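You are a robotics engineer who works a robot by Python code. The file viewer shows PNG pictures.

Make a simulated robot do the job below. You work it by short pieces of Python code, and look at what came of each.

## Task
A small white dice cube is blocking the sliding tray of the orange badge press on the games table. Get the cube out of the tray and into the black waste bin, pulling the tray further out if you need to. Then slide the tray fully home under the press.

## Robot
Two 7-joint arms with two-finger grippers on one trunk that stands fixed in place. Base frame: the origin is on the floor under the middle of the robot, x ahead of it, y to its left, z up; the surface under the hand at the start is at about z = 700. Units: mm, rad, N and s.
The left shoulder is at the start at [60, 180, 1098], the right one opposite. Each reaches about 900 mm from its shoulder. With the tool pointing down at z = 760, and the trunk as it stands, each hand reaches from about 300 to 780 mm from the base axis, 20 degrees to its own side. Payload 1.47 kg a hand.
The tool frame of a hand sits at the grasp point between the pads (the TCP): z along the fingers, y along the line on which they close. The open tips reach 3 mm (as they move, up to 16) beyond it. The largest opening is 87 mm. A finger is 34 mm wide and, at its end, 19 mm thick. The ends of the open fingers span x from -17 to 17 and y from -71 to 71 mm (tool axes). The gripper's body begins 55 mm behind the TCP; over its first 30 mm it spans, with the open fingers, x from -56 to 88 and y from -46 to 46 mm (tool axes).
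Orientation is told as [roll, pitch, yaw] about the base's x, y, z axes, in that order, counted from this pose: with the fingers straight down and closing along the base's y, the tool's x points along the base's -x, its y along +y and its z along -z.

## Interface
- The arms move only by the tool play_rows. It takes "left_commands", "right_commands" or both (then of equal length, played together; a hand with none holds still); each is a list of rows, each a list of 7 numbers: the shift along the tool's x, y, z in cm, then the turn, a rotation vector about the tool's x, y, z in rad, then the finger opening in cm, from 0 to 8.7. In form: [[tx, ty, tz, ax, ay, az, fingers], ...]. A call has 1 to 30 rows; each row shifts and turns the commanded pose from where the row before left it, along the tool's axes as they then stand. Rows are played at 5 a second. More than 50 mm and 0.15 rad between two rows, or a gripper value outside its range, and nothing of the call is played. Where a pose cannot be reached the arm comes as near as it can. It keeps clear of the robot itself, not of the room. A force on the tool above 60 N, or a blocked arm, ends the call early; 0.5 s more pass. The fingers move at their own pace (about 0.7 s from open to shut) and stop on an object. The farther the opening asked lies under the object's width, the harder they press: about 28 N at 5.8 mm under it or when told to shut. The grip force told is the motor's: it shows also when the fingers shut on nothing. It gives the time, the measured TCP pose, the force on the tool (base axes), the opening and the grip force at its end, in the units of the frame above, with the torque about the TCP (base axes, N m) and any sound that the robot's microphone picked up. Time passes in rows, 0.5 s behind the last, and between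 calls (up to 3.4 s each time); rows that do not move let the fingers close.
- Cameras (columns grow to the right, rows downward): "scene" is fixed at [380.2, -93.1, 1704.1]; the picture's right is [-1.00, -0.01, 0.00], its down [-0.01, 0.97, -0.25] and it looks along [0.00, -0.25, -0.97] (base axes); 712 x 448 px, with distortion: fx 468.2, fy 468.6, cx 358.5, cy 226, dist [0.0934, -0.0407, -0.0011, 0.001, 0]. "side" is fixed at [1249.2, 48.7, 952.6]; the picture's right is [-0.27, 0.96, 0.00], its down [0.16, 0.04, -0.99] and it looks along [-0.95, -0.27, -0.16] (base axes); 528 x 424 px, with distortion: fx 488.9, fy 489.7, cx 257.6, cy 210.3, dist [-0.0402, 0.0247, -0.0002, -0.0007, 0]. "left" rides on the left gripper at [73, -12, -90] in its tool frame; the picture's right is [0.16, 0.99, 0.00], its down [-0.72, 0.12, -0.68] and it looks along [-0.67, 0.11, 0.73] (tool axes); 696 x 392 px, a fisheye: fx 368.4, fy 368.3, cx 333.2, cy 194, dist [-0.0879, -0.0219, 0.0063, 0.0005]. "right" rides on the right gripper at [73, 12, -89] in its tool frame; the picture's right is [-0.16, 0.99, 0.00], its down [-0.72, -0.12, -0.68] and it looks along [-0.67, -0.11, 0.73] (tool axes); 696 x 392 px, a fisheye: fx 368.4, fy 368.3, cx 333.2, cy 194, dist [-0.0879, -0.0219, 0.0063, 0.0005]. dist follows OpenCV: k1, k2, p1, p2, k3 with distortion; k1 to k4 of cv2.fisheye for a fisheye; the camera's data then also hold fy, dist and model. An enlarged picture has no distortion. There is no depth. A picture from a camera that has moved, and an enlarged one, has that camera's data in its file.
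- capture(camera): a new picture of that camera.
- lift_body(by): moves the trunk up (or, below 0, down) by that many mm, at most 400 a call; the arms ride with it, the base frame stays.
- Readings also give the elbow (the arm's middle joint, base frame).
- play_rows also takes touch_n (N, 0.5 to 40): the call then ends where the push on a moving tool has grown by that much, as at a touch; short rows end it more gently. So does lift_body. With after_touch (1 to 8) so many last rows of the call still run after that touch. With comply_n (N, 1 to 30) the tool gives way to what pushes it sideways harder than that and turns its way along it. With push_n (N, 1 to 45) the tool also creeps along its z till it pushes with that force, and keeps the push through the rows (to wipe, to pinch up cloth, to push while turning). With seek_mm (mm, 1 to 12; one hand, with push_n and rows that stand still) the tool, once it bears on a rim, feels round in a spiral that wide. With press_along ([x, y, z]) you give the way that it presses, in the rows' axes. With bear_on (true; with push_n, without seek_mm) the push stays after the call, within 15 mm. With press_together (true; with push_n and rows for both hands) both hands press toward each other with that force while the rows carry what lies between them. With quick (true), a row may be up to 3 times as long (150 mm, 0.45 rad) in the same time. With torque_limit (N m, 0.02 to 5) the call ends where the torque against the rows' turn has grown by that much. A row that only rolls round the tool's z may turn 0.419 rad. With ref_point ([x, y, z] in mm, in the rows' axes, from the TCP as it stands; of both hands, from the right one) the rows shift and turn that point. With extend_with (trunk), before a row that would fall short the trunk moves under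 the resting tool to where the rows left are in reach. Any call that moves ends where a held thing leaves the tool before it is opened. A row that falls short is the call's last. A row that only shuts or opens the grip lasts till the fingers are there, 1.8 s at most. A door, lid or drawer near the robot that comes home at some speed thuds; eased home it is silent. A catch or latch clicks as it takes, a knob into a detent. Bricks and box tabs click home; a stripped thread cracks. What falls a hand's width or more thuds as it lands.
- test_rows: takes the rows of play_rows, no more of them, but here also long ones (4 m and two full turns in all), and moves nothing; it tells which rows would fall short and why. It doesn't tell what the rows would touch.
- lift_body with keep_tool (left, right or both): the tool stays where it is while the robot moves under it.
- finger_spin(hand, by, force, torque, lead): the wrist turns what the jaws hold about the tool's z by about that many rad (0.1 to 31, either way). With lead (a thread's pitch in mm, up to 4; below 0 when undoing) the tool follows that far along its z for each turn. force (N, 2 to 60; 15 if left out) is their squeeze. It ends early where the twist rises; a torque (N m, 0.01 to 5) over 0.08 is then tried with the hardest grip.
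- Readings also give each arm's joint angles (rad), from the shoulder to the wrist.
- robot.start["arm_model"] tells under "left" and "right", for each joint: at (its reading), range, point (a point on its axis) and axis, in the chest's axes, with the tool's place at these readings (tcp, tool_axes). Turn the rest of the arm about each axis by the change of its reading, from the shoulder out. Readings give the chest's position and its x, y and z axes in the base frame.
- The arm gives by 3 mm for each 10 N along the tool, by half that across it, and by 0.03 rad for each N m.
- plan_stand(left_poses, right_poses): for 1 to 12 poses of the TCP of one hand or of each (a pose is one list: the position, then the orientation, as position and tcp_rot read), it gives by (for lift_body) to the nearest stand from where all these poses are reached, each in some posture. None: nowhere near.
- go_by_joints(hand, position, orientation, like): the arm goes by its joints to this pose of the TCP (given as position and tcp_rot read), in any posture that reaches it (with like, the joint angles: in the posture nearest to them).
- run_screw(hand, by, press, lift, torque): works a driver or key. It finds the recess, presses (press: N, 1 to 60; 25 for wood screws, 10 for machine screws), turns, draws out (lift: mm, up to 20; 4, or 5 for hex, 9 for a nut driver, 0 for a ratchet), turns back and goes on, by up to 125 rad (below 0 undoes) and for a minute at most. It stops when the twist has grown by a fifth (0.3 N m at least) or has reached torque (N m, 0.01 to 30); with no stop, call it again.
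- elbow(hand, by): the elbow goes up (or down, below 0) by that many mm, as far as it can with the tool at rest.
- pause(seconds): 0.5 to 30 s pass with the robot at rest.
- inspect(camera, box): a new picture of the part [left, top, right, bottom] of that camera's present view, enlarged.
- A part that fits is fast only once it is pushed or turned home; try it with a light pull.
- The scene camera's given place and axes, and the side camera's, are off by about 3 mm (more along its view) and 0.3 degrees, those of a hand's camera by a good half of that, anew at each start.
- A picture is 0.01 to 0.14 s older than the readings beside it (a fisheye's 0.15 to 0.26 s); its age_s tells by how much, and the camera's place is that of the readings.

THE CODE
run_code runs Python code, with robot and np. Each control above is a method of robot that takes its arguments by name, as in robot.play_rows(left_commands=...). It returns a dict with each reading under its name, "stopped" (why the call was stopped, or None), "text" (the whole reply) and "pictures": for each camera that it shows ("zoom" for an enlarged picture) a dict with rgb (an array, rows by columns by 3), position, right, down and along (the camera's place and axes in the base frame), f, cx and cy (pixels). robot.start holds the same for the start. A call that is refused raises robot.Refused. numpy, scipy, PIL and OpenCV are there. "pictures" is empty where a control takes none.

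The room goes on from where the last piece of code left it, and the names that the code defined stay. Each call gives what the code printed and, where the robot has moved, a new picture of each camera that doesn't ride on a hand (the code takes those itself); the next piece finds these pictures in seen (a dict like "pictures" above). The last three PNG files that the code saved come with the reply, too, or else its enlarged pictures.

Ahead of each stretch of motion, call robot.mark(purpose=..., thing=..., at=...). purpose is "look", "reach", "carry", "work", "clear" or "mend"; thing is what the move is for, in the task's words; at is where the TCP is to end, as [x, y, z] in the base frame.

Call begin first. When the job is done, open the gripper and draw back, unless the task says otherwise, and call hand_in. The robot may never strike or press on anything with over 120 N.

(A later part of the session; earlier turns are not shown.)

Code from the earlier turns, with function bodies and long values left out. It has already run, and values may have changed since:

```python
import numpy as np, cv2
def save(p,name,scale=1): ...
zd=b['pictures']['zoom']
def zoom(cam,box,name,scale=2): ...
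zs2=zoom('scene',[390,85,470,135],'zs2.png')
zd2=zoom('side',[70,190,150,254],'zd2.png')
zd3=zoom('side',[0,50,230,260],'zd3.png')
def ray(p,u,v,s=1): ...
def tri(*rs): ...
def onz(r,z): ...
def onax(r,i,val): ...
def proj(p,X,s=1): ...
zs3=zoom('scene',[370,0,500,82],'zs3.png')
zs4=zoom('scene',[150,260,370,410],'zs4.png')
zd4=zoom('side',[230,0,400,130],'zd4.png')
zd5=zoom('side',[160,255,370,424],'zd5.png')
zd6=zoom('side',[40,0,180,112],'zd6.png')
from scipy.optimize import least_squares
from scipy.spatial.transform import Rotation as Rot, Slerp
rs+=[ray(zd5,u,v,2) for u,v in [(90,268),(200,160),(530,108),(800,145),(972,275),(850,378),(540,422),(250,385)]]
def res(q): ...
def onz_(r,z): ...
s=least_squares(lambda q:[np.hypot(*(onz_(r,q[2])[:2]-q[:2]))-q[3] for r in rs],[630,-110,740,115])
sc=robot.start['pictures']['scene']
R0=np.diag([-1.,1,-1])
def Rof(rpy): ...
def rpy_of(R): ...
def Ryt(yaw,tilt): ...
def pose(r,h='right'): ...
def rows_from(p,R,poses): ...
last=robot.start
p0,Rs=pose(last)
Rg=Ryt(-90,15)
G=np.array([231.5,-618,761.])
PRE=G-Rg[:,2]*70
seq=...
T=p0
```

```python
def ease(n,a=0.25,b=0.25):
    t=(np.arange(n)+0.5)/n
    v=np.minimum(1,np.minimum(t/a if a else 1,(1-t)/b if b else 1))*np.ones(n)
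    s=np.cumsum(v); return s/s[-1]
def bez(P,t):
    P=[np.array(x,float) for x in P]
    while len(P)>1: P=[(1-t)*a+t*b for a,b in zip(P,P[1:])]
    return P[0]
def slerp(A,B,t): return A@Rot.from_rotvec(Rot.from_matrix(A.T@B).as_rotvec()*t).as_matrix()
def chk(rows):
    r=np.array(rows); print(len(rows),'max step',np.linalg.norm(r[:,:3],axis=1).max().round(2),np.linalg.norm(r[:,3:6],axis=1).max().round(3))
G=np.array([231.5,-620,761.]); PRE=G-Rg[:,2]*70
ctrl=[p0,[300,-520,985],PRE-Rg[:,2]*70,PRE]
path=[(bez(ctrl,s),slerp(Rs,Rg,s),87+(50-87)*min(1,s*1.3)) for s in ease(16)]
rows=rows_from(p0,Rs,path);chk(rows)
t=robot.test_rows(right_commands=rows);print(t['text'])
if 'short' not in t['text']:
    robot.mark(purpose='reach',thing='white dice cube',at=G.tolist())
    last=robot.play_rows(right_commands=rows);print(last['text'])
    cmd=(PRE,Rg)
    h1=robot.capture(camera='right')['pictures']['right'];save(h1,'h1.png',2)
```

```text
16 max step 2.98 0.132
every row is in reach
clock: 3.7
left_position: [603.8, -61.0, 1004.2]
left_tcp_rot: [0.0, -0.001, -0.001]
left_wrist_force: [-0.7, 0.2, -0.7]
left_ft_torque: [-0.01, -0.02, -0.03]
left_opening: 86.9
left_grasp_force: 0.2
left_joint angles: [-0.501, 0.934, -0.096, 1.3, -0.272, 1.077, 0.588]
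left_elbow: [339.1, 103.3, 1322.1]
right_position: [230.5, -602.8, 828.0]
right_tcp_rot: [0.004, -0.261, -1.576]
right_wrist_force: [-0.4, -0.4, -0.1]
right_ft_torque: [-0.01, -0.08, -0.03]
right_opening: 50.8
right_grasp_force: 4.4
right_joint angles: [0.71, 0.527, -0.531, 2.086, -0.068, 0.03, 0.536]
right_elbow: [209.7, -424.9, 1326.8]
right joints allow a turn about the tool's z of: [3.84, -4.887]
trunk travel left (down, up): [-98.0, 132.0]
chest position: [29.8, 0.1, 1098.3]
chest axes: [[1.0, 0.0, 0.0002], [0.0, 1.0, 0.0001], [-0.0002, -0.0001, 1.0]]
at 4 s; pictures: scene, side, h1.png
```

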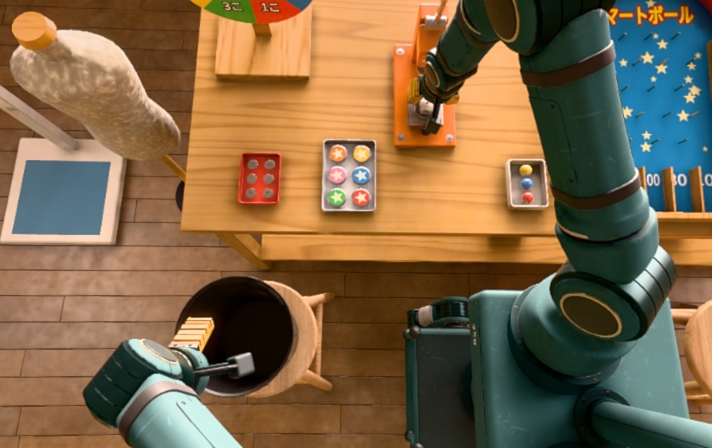

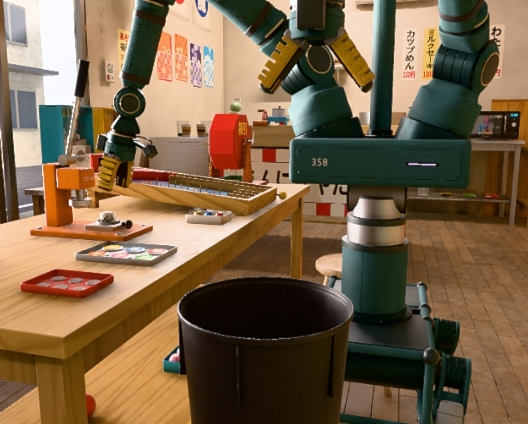

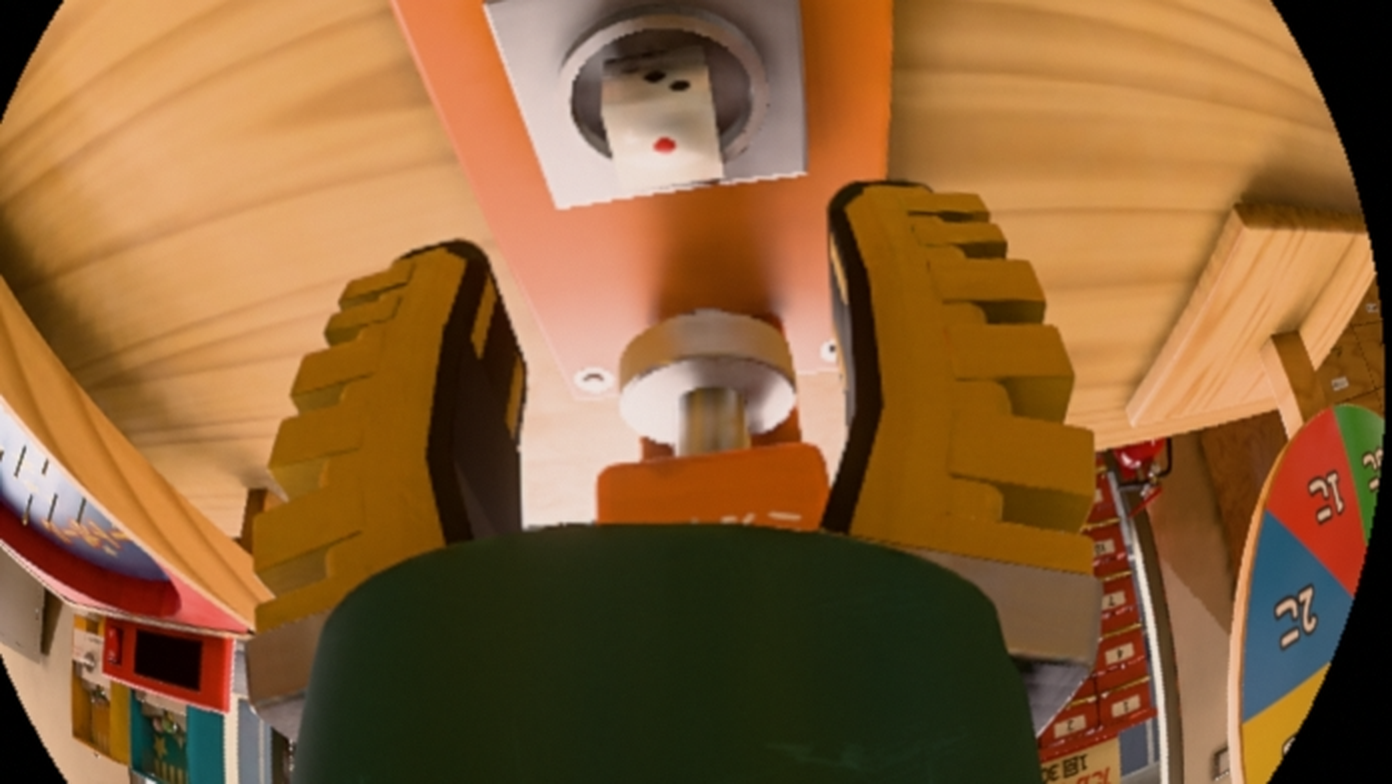

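```python
hz=zoom('right',[225,0,425,113],'hz.png')
zd7=zoom('side',[50,125,190,238],'zd7.png')
zd8=zoom('side',[75,165,160,233],'zd8.png')
```

```text
hz.png {'position': array([ 241.9, -509.3,  896.5]), 'right': array([ 0.987 , -0.1545,  0.0437]), 'down': array([-0.1191, -0.5226,  0.8442]), 'along': array([-0.1076, -0.8384, -0.5342]), 'f': np.float64(1075.1), 'cx': np.float64(378.8), 'cy': np.float64(808.5), 'age_s': np.float64(0.193)} (696, 696, 3)
zd7.png {'position': array([1249.2,   48.7,  952.6]), 'right': array([-0.2718,  0.9624,  0.    ]), 'down': array([ 0.1565,  0.0442, -0.9867]), 'along': array([-0.9495, -0.2682, -0.1626]), 'f': np.float64(1826.5), 'cx': np.float64(780.5), 'cy': np.float64(320.5), 'age_s': np.float64(0.077)} (425, 528, 3)
zd8.png {'position': array([1249.2,   48.7,  952.6]), 'right': array([-0.2718,  0.9624,  0.    ]), 'down': array([ 0.1565,  0.0442, -0.9867]), 'along': array([-0.9495, -0.2682, -0.1626]), 'f': np.float64(3010.6), 'cx': np.float64(1129.5), 'cy': np.float64(282.0), 'age_s': np.float64(0.077)} (425, 528, 3)
at 4 s; pictures: hz.png, zd7.png, zd8.png
```

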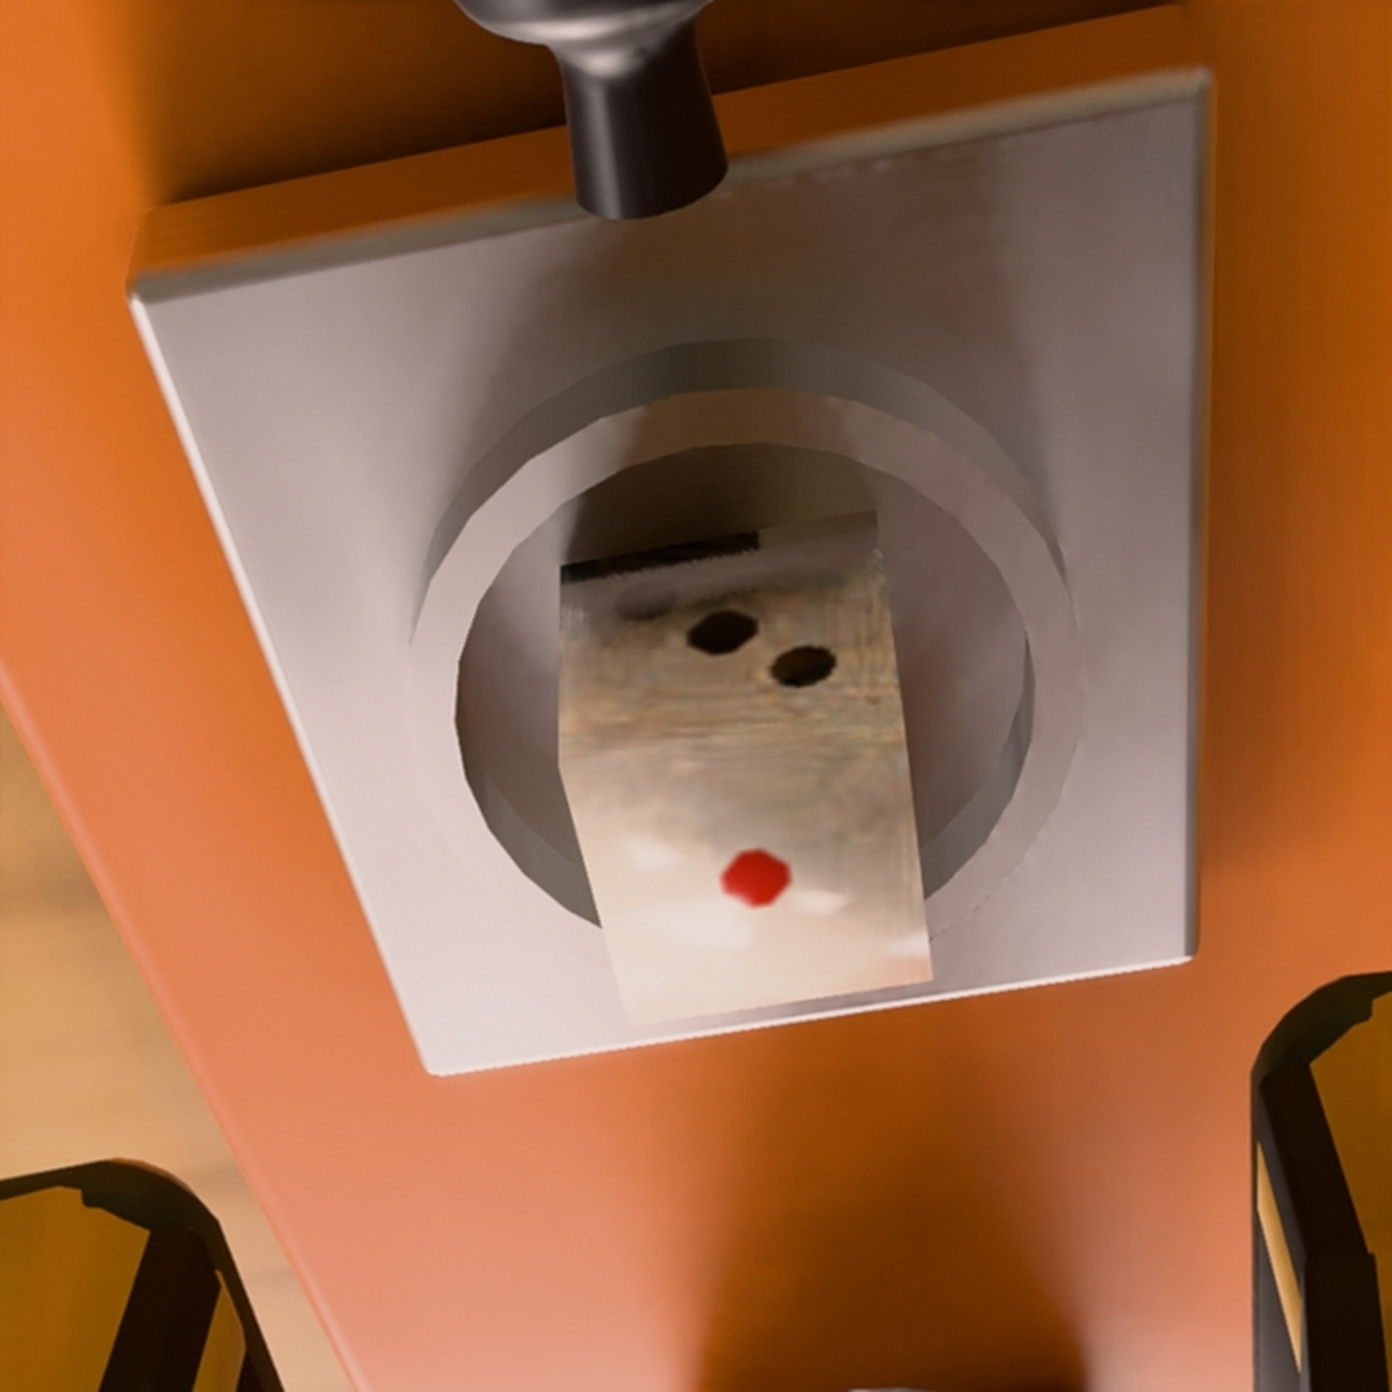

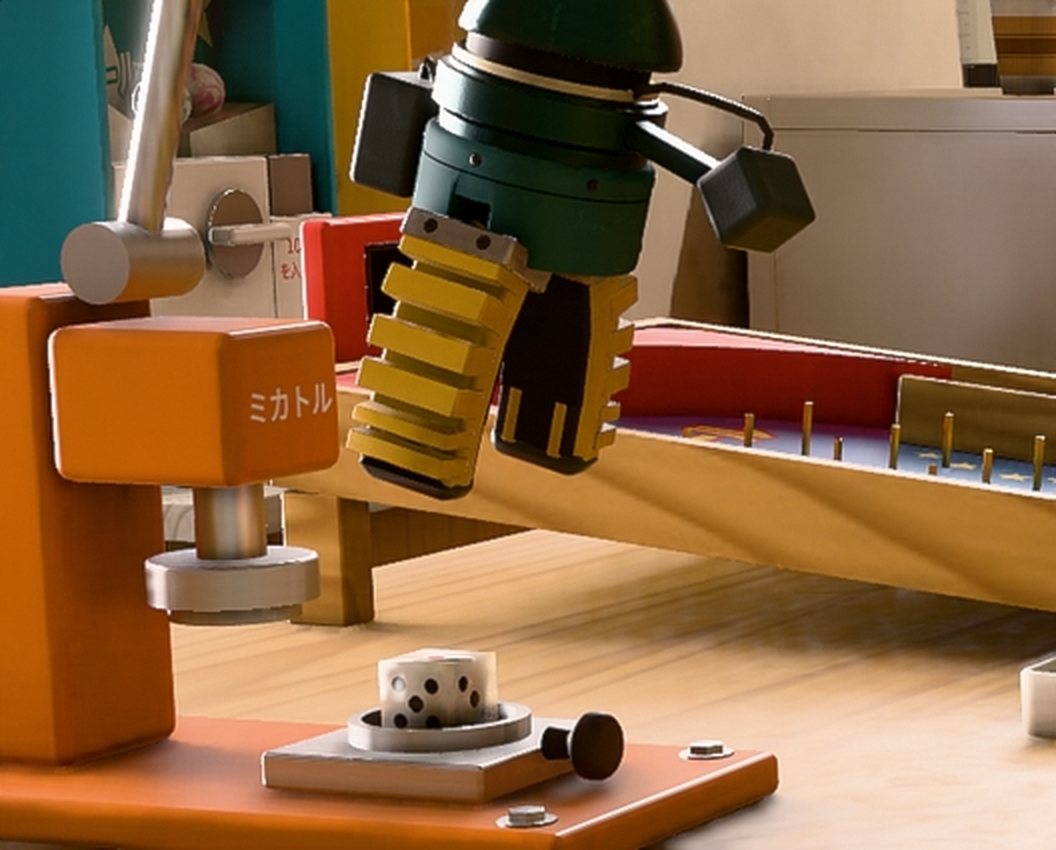

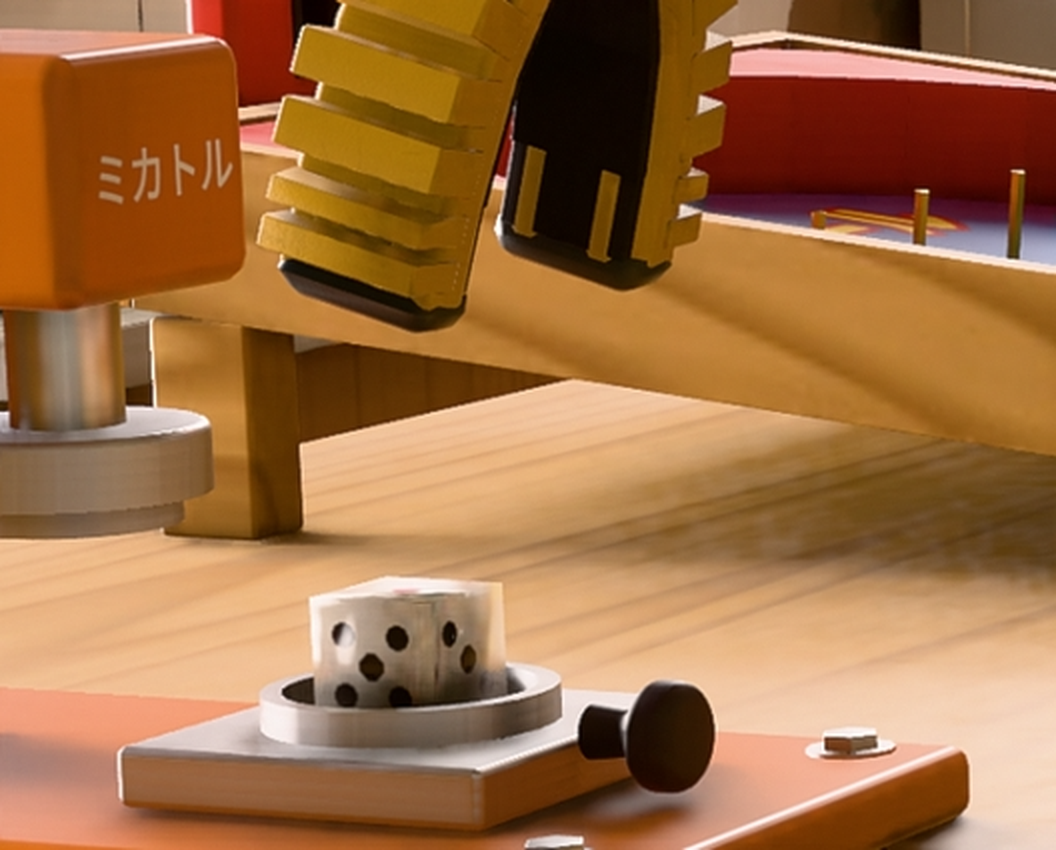

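```python
P3={'pip':((660,324),(497,299),(756,877)),'cube +x-y':((553,229),(395,306),(932,980)),'cube -x+y':((767,424),(600,291),(559,766)),'tray +x-y':((318,150),(192,467),(1195,958)),'tray +x+y':((326,712),(577,492),(1208,80))}
for k,(a,b,c) in P3.items():
    print(k,'all',tri(ray(zs2,*a,2),ray(zd2,*b,2),ray(hz,*c,2)),'side+hand',tri(ray(zd2,*b,2),ray(hz,*c,2)))
for z in (726,728,730,732):
    c=[onz_(ray(hz,*q,2),z) for q in [(1195,958),(1208,80),(133,295),(430,1076)]]
    d=[onz_(ray(zs2,*q,2),z) for q in [(318,150),(326,712),(948,714),(927,156)]]
    print(z,np.round(c,1).tolist(),[round(np.linalg.norm(c[i]-c[i-1]),1) for i in range(4)],[round(np.linalg.norm(d[i]-d[i-1]),1) for i in range(4)],np.mean(c,0).round(1),np.mean(d,0).round(1))
p,R=pose(last)
# fingers in side view -> tool coords
for n,(u,v),x in [('near tip +y',(420,332),270),('near tip -y',(285,280),270),('far tip +y',(630,291),203),('far tip -y',(503,255),203),('far pad +y',(637,262),205),('far pad -y',(499,225),205)]:
    X=onax(ray(zd8,u,v,2),0,x);print(n,X,(R.T@(X-p)).round(1))
for n,(u,v),x in [('box low',(350,180),243),('screw1',(432,225),271),('screw2',(483,242),271),('head top',(222,335),260)]:
    X=onax(ray(zd7,u,v,2),0,x);print(n,X,(R.T@(X-p)).round(1))
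# fingers in the hand camera, on tool plane x=17
for n,(u,v) in dict(Lbend=(441,462),Rbend=(868,400),Ltip=(477,262),Rtip=(838,207)).items():
    o,d=ray(h1,u,v,2); print(n,onax((R.T@(o-p),R.T@d),0,17))
print('head bottom',[onz(ray(h1,u,v,2),813) for u,v in [(600,468),(822,444)]])
```

```text
pip all (array([ 230.9, -618. ,  757.2]), [1.3, 2.4, 1.9]) side+hand (array([ 229.8, -618.3,  756.9]), [2.0, 2.0])
cube +x-y all (array([ 243.7, -630.9,  757.4]), [1.5, 2.3, 1.8]) side+hand (array([ 242.6, -631.1,  757.2]), [1.9, 1.9])
cube -x+y all (array([ 218.1, -604.8,  757.3]), [1.2, 2.6, 2.5]) side+hand (array([ 216.9, -605.3,  757. ]), [2.4, 2.4])
tray +x-y all (array([ 269.7, -657.1,  730.8]), [1.6, 2.1, 1.7]) side+hand (array([ 268.5, -657.2,  730.6]), [1.7, 1.7])
tray +x+y all (array([ 269.6, -579.4,  729.9]), [2.1, 2.8, 3.0]) side+hand (array([ 267.8, -580.1,  730. ]), [2.6, 2.6])
726 [[270.0, -663.5, 726.0], [269.7, -584.4, 726.0], [190.5, -584.8, 726.0], [190.3, -663.9, 726.0]] [np.float64(79.8), np.float64(79.2), np.float64(79.2), np.float64(79.1)] [np.float64(78.8), np.float64(79.4), np.float64(79.0), np.float64(78.8)] [ 230.1 -624.2  726. ] [ 231.6 -620.6  726. ]
728 [[269.7, -661.7, 728.0], [269.4, -583.5, 728.0], [191.1, -583.9, 728.0], [190.9, -662.1, 728.0]] [np.float64(78.9), np.float64(78.2), np.float64(78.3), np.float64(78.2)] [np.float64(78.6), np.float64(79.3), np.float64(78.8), np.float64(78.7)] [ 230.3 -622.8  728. ] [ 231.9 -619.5  728. ]
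730 [[269.4, -659.9, 730.0], [269.1, -582.6, 730.0], [191.7, -583.0, 730.0], [191.5, -660.3, 730.0]] [np.float64(77.9), np.float64(77.3), np.float64(77.3), np.float64(77.3)] [np.float64(78.4), np.float64(79.1), np.float64(78.7), np.float64(78.5)] [ 230.4 -621.5  730. ] [ 232.2 -618.4  730. ]
732 [[269.1, -658.1, 732.0], [268.7, -581.7, 732.0], [192.3, -582.1, 732.0], [192.1, -658.5, 732.0]] [np.float64(77.0), np.float64(76.4), np.float64(76.4), np.float64(76.3)] [np.float64(78.3), np.float64(78.9), np.float64(78.5), np.float64(78.4)] [ 230.5 -620.1  732. ] [ 232.5 -617.3  732. ]
near tip +y [ 270.  -584.2  812.9] [22.1 39.4  9.9]
near tip -y [ 270.  -612.4  821.7] [-7.5 39.5  8.7]
far tip +y [ 203.  -580.   813.1] [ 25.7 -27.7   8.4]
far tip -y [ 203.  -607.9  819.3] [ -2.8 -27.5   9.6]
far pad +y [ 205.  -577.   819.1] [ 27.1 -25.6   1.9]
far pad -y [ 205.  -607.2  825.5] [ -3.7 -25.5   3.5]
box low [ 243.  -630.   909.2] [-47.2  12.9 -71.4]
screw1 [ 271.  -583.4  897.1] [  1.1  40.7 -71.7]
screw2 [ 271.  -566.2  892.2] [ 19.   40.6 -71.4]
head top [ 260.  -667.5  861.1] [-70.9  29.9 -15.2]
Lbend [ 17.  -23.4 -37.5]
Rbend [ 17.   24.3 -35.1]
Ltip [ 17.  -27.8   4.6]
Rtip [17.  28.8  6.5]
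head bottom [array([ 202.4, -674.1,  813. ]), array([ 259.2, -674.9,  813. ])]
at 4 s; pictures: none, as the robot has not moved
```

```python
p,R=pose(last)
G=np.array([230.6,-621.3,759.])
path=[(p+(G-p)*s,slerp(R,Rg,s),g) for s,g in zip(ease(6,0.2,0.6),[46,42,42,42,42,42])]+[(G,Rg,20)]
rows=rows_from(p,R,path);chk(rows)
robot.mark(purpose='reach',thing='white dice cube',at=G.tolist())
last=robot.play_rows(right_commands=rows);print(last['text'])
h2=robot.capture(camera='right')['pictures']['right'];save(h2,'h2.png',2)
zd9=zoom('side',[60,155,170,243],'zd9.png')
```

```text
7 max step 1.96 0.002
clock: 6.2
left_position: [603.9, -60.8, 1004.1]
left_tcp_rot: [0.0, -0.001, -0.001]
left_wrist_force: [-0.3, -0.1, -0.5]
left_ft_torque: [0.0, 0.0, -0.01]
left_opening: 86.9
left_grasp_force: 0.1
left_joint angles: [-0.501, 0.934, -0.096, 1.3, -0.272, 1.077, 0.588]
left_elbow: [339.1, 103.3, 1322.1]
right_position: [230.8, -619.5, 760.1]
right_tcp_rot: [0.002, -0.262, -1.564]
right_wrist_force: [-0.4, 0.0, 0.3]
right_ft_torque: [-0.01, 0.01, 0.01]
right_opening: 23.3
right_grasp_force: 14.3
right_joint angles: [0.857, 0.707, -0.414, 1.963, -0.065, -0.045, 0.527]
right_elbow: [219.8, -464.8, 1265.9]
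right joints allow a turn about the tool's z of: [4.189, -5.585]
trunk travel left (down, up): [-98.0, 132.0]
chest position: [30.0, 0.3, 1098.3]
chest axes: [[1.0, 0.0, 0.0], [0.0, 1.0, -0.0001], [0.0, 0.0001, 1.0]]
zd9.png {'position': array([1249.2,   48.7,  952.6]), 'right': array([-0.2718,  0.9624,  0.    ]), 'down': array([ 0.1565,  0.0442, -0.9867]), 'along': array([-0.9495, -0.2682, -0.1626]), 'f': np.float64(2325.7), 'cx': np.float64(945.1), 'cy': np.float64(266.2), 'age_s': np.float64(0.05)} (425, 528, 3)
at 6 s; pictures: scene, side, h2.png, zd9.png
```

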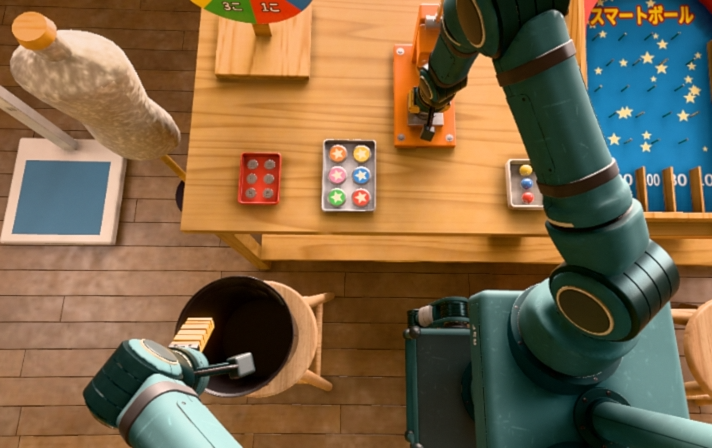

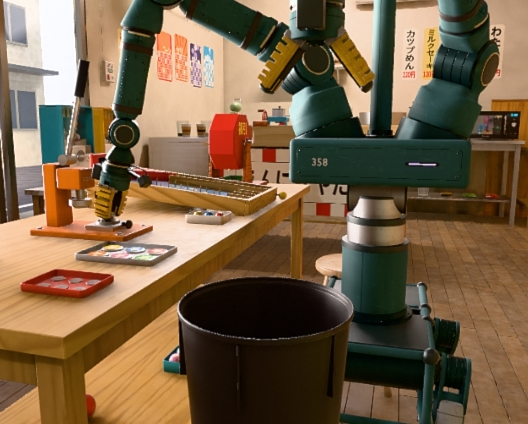

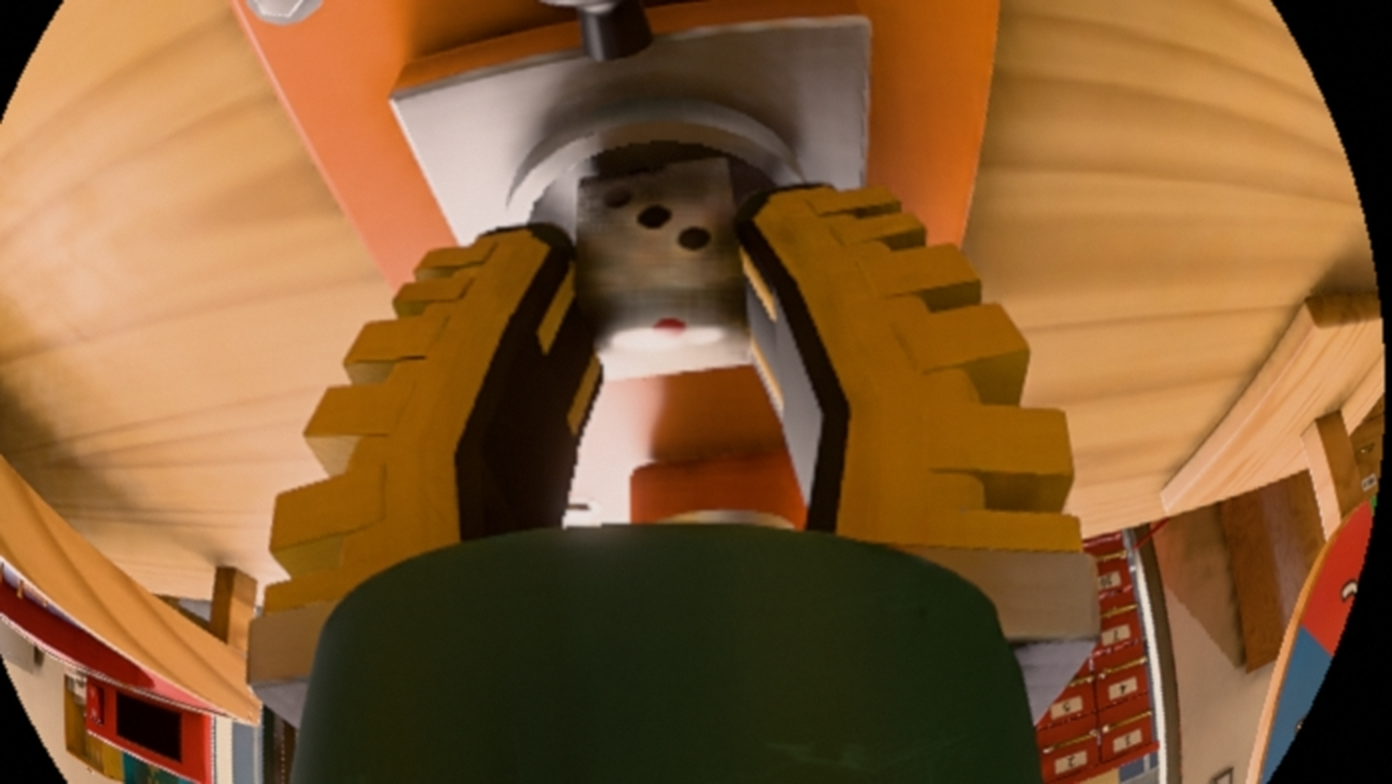

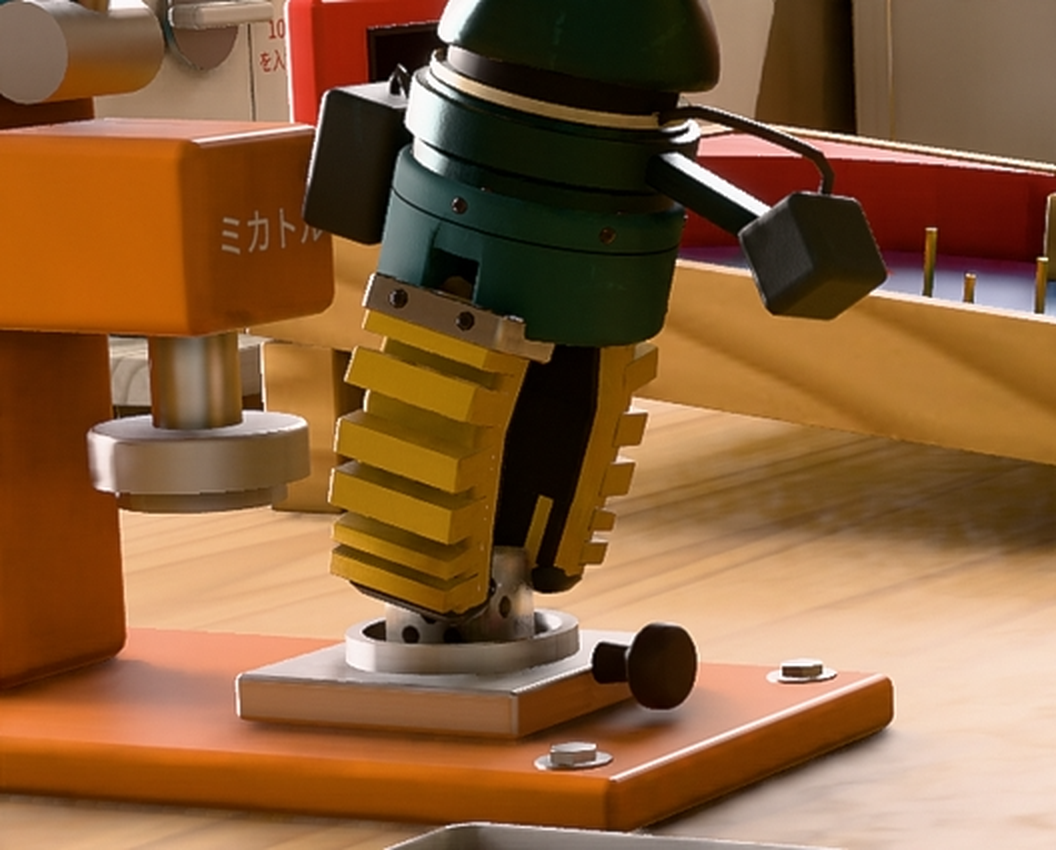

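```python
def compose(c,rows):
    p,R=np.array(c[0],float),c[1]
    for r in rows:
        p=p+R@np.array(r[:3])*10; R=R@Rot.from_rotvec(r[3:6]).as_matrix()
    return p,R
cmd=compose((PRE,Rg),rows);print(cmd[0],rpy_of(cmd[1]))
def boxpts(x,y,z,n=5): return np.array([[a,b,c] for a in np.linspace(*x,n) for b in np.linspace(*y,n) for c in np.linspace(*z,n)])
def cyl(r,z,n=6): return np.array([[r*np.cos(a),r*np.sin(a),c] for a in np.linspace(0,2*np.pi,16,endpoint=False) for c in np.linspace(*z,n)])
HAND=np.vstack([boxpts((-17,17),(-52,52),(-65,14),7),boxpts((-18,18),(-14,14),(0,36),3),cyl(38,(-120,-55)),boxpts((-56,-30),(-16,16),(-103,-65)),boxpts((58,100),(-6,32),(-118,-76)),cyl(48,(-240,-120))])
ang=np.linspace(0,2*np.pi,120)
BINP=np.vstack([np.c_[632+(119-0.09*d)*np.cos(ang),-119+(119-0.09*d)*np.sin(ang),np.full(120,719-d)] for d in range(0,150,10)])
pl,Rl=pose(last,'left')
LH=np.vstack([HAND,boxpts((-17,17),(-73,73),(-30,5),7)])@Rl.T+pl
from scipy.spatial import cKDTree
tb,tl=cKDTree(BINP),cKDTree(LH)
def clear(path):
    return [(int(tb.query(HAND@S.T+q)[0].min()),int(tl.query(HAND@S.T+q)[0].min())) for q,S,g in path]
def Rdir(tilt,az,xaz):
    t,a,b=np.radians([tilt,az,xaz])
    z=np.array([np.sin(t)*np.cos(a),np.sin(t)*np.sin(a),-np.cos(t)]);x=np.array([np.cos(b),np.sin(b),0]);x-=z*(x@z);x/=np.linalg.norm(x)
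    return np.c_[x,np.cross(z,x),z]
def arc(ctrl,ss):
    ts=np.linspace(0,1,400);P=np.array([bez(ctrl,t) for t in ts]);L=np.r_[0,np.cumsum(np.linalg.norm(np.diff(P,axis=0),axis=1))]
    return [bez(ctrl,np.interp(s*L[-1],L,ts)) for s in ss]
def sm(s,a,b):
    t=np.clip((s-a)/(b-a),0,1); return t*t*(3-2*t)
Rb=Rdir(22,35,120); B=np.array([640,-130,680.])
ctrl=[cmd[0],cmd[0]+[0,12,130],[290,-520,830],[540,-230,780],B-Rb[:,2]*150,B]
ss=ease(24,0.3,0.3)
path=[(q,slerp(cmd[1],Rb,sm(s,0.03,0.9)),20) for q,s in zip(arc(ctrl,ss),ss)]
for (q,S,g),c in zip(path,clear(path)): print(q.round(0),c)
rows=rows_from(*cmd,path);chk(rows)
print(robot.test_rows(right_commands=rows)['text'])
```

```text
[ 231.41051814 -620.43710312  759.62941165] [-0.0040051  -0.26257865 -1.56558828]
[ 231. -620.  763.] (423, 505)
[ 232. -619.  772.] (424, 502)
[ 233. -616.  786.] (425, 495)
[ 237. -608.  805.] (422, 482)
[ 249. -590.  822.] (410, 459)
[ 267. -564.  830.] (387, 429)
[ 291. -533.  833.] (357, 394)
[ 318. -499.  831.] (325, 358)
[ 345. -465.  828.] (295, 324)
[ 372. -432.  823.] (255, 292)
[ 399. -398.  818.] (213, 261)
[ 426. -365.  813.] (172, 233)
[ 454. -332.  807.] (135, 205)
[ 482. -299.  801.] (101, 180)
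[ 509. -267.  794.] (62, 155)
[ 537. -235.  786.] (35, 123)
[ 565. -203.  775.] (17, 92)
[ 589. -177.  760.] (8, 67)
[ 609. -157.  742.] (24, 49)
[ 622. -144.  722.] (33, 46)
[ 631. -137.  705.] (37, 58)
[ 636. -133.  691.] (38, 69)
[ 639. -131.  683.] (40, 75)
[ 640. -130.  680.] (40, 77)
24 max step 4.33 0.077
every row is in reach
at 6 s; pictures: scene, side
```

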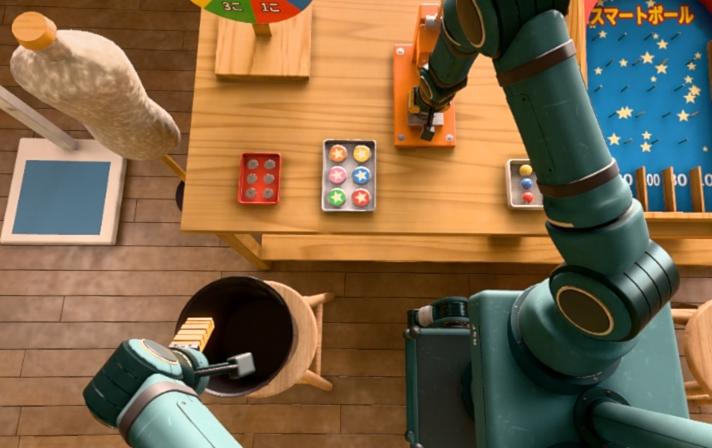

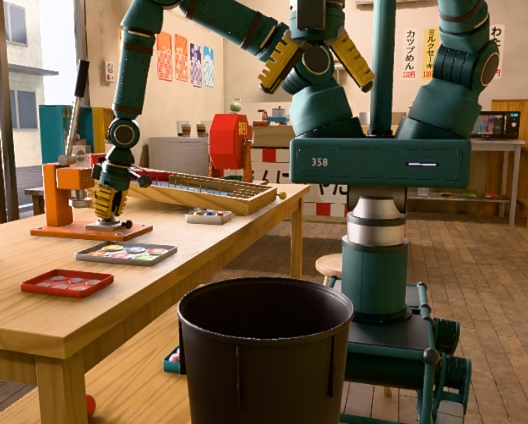

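```python
best=[]
for tilt in (22,28,34):
  for az,xaz in ((35,120),(55,120),(70,120),(55,140)):
    for h in (810,835):
      for up in (130,170):
        Rb=Rdir(tilt,az,xaz); B=np.array([644,-122,685.])
        ctrl=[cmd[0],cmd[0]+[0,12,130],[290,-520,835],[540,-245,h],B+[-25,-30,up],B]
        ts=np.linspace(0.6,1,17)
        c=np.array(clear([(bez(ctrl,t),Rb,20) for t in ts]))
        best.append((tilt,az,xaz,h,up,*c.min(0),c[-1,0]))
best.sort(key=lambda b:-min(b[5],b[6]*0.7))
for b in best[:12]: print([int(x) for x in b])
```

```text
[22, 70, 120, 835, 170, 36, 48, 38]
[28, 35, 120, 835, 170, 33, 48, 41]
[28, 55, 120, 835, 170, 33, 61, 37]
[28, 55, 140, 835, 170, 33, 61, 41]
[22, 70, 120, 810, 170, 32, 49, 38]
[28, 70, 120, 835, 170, 32, 71, 32]
[34, 35, 120, 835, 170, 32, 72, 37]
[34, 55, 140, 835, 170, 32, 84, 37]
[34, 55, 120, 835, 170, 31, 84, 31]
[28, 70, 120, 810, 170, 30, 72, 32]
[28, 55, 140, 810, 170, 30, 61, 41]
[28, 35, 120, 810, 170, 29, 49, 41]
at 6 s; pictures: none, as the robot has not moved
```

```python
Rb=Rdir(28,55,138); B=np.array([644,-122,685.])
ctrl=[cmd[0],cmd[0]+[0,12,130],[290,-520,835],[540,-245,835],B+[-25,-30,170],B]
ss=ease(25,0.3,0.35)
path=[(q,slerp(cmd[1],Rb,sm(s,0.03,0.85)),20) for q,s in zip(arc(ctrl,ss),ss)]
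print(np.array(clear(path)).min(0))
rows=rows_from(*cmd,path);chk(rows)
t=robot.test_rows(right_commands=rows);print(t['text'])
if 'short' not in t['text']:
    robot.mark(purpose='carry',thing='white dice cube',at=B.tolist())
    last=robot.play_rows(right_commands=rows);print(last['text']);print(last['stopped'])
    cmd=compose(cmd,rows)
    h3=robot.capture(camera='right')['pictures']['right'];save(h3,'h3.png',2)
    zs5=zoom('scene',[375,40,485,160],'zs5.png')
```

```text
[33 61]
25 max step 4.49 0.115
every row is in reach
clock: 11.6
left_position: [603.9, -61.0, 1004.2]
left_tcp_rot: [0.0, -0.001, -0.001]
left_wrist_force: [0.2, 0.5, -0.3]
left_ft_torque: [0.02, -0.01, 0.01]
left_opening: 86.9
left_grasp_force: 0.1
left_joint angles: [-0.501, 0.934, -0.096, 1.3, -0.272, 1.077, 0.588]
left_elbow: [339.1, 103.3, 1322.1]
right_position: [643.2, -121.9, 684.9]
right_tcp_rot: [0.489, 0.05, -0.709]
right_wrist_force: [-0.1, -0.4, -0.6]
right_ft_torque: [-0.04, -0.02, 0.0]
right_opening: 23.4
right_grasp_force: 12.3
right_joint angles: [0.272, 1.302, 0.133, 1.398, -0.003, 0.192, 0.422]
right_elbow: [412.3, -287.1, 1122.4]
right joints allow a turn about the tool's z of: [3.491, -4.363]
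trunk travel left (down, up): [-98.0, 132.0]
chest position: [30.0, 0.2, 1098.3]
chest axes: [[1.0, 0.0, 0.0], [0.0, 1.0, 0.0], [0.0, 0.0, 1.0]]
None
zs5.png {'position': array([ 380.2,  -93.1, 1704.1]), 'right': array([-1.    , -0.0072,  0.    ]), 'down': array([-0.007 ,  0.9686, -0.2485]), 'along': array([ 0.0018, -0.2485, -0.9686]), 'f': np.float64(1784.3), 'cx': np.float64(86.3), 'cy': np.float64(697.6), 'age_s': np.float64(0.11)} (449, 712, 3)
at 12 s; pictures: scene, side, h3.png, zs5.png
```

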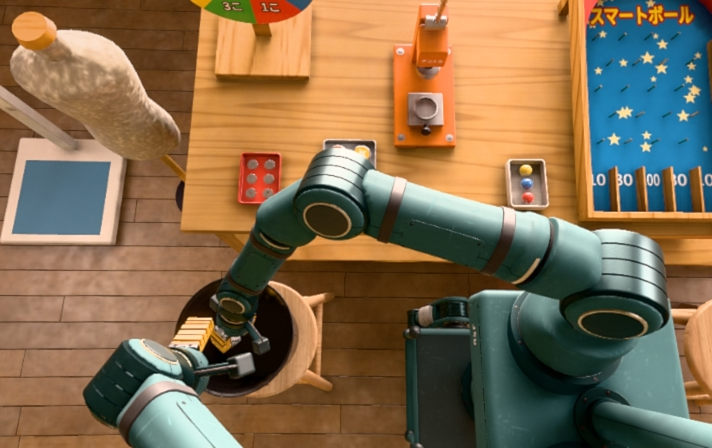

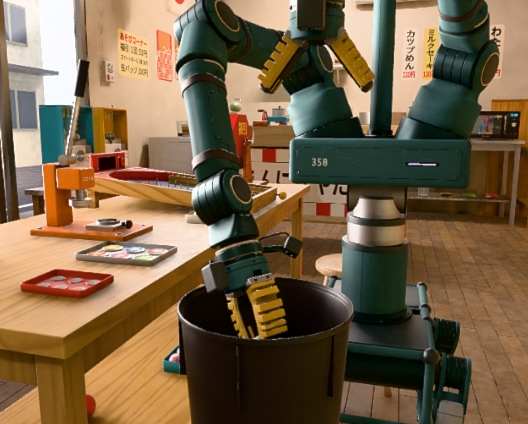

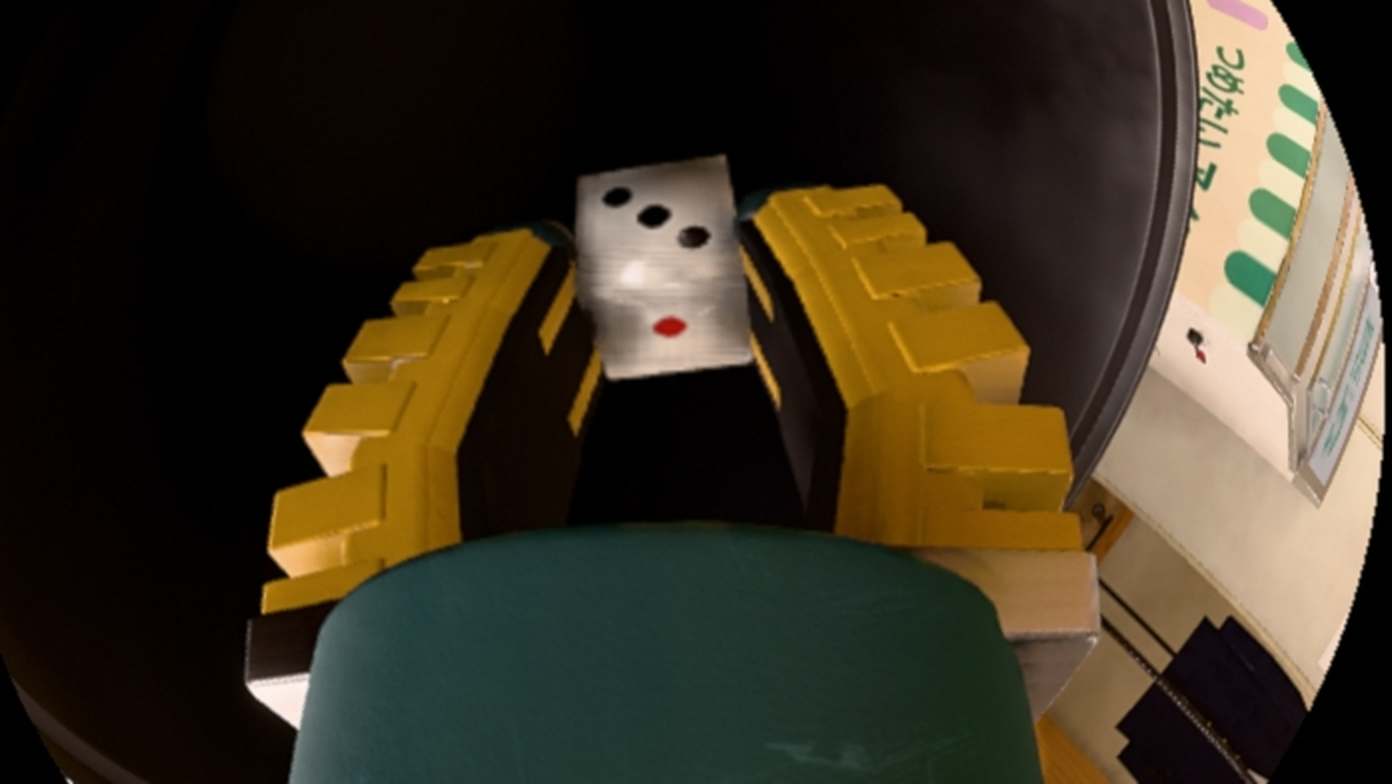

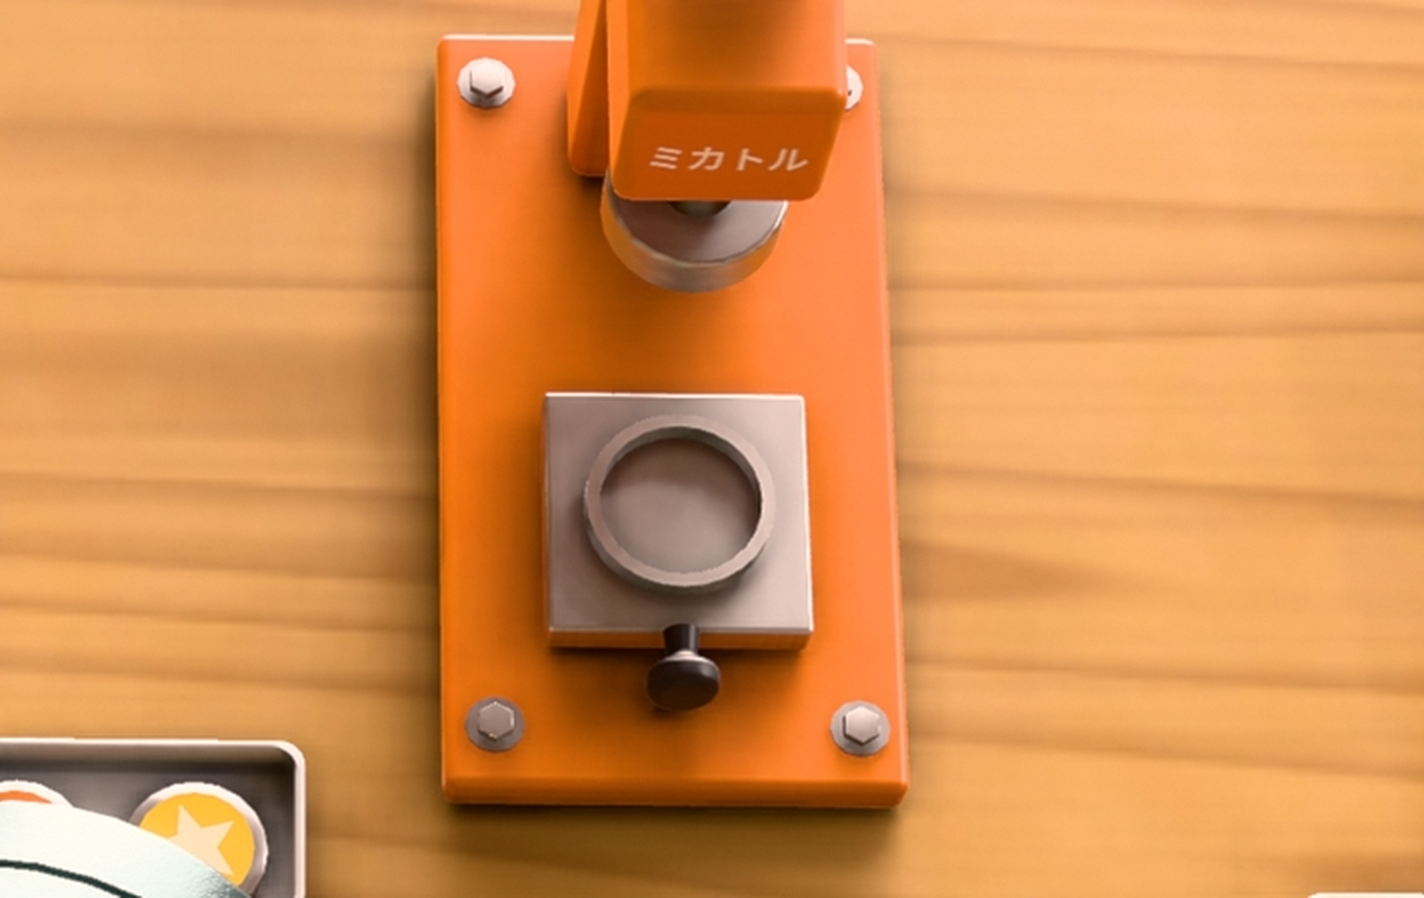

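```python
robot.mark(purpose='clear',thing='white dice cube',at=B.tolist())
last=robot.play_rows(right_commands=[[0,0,0,0,0,0,5.0]]);print(last['text']);print(last['stopped'])
h4=robot.capture(camera='right')['pictures']['right'];save(h4,'h4.png',2)
```

```text
clock: 12.3
left_position: [603.9, -60.9, 1004.1]
left_tcp_rot: [0.0, -0.001, -0.001]
left_wrist_force: [0.3, 0.3, -0.2]
left_mean force: [0.03, 0.34, -0.17]
left_ft_torque: [-0.02, -0.02, -0.02]
left_opening: 86.9
left_grasp_force: 0.1
left_joint angles: [-0.501, 0.934, -0.096, 1.3, -0.272, 1.077, 0.588]
left_elbow: [339.1, 103.3, 1322.1]
right_position: [643.3, -121.9, 684.9]
right_tcp_rot: [0.489, 0.05, -0.709]
right_wrist_force: [-0.3, -1.1, -0.1]
right_mean force: [0.04, 0.0, 0.08]
right_ft_torque: [-0.03, -0.01, 0.0]
right_opening: 51.3
right_grasp_force: 4.0
right_joint angles: [0.272, 1.302, 0.131, 1.396, -0.003, 0.192, 0.422]
right_elbow: [412.3, -287.1, 1122.4]
right joints allow a turn about the tool's z of: [3.491, -4.363]
trunk travel left (down, up): [-98.0, 132.0]
chest position: [30.0, 0.2, 1098.3]
chest axes: [[1.0, 0.0, 0.0], [0.0, 1.0, 0.0], [0.0, 0.0, 1.0]]
heard: thud
None
at 13 s; pictures: scene, side, h4.png
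```

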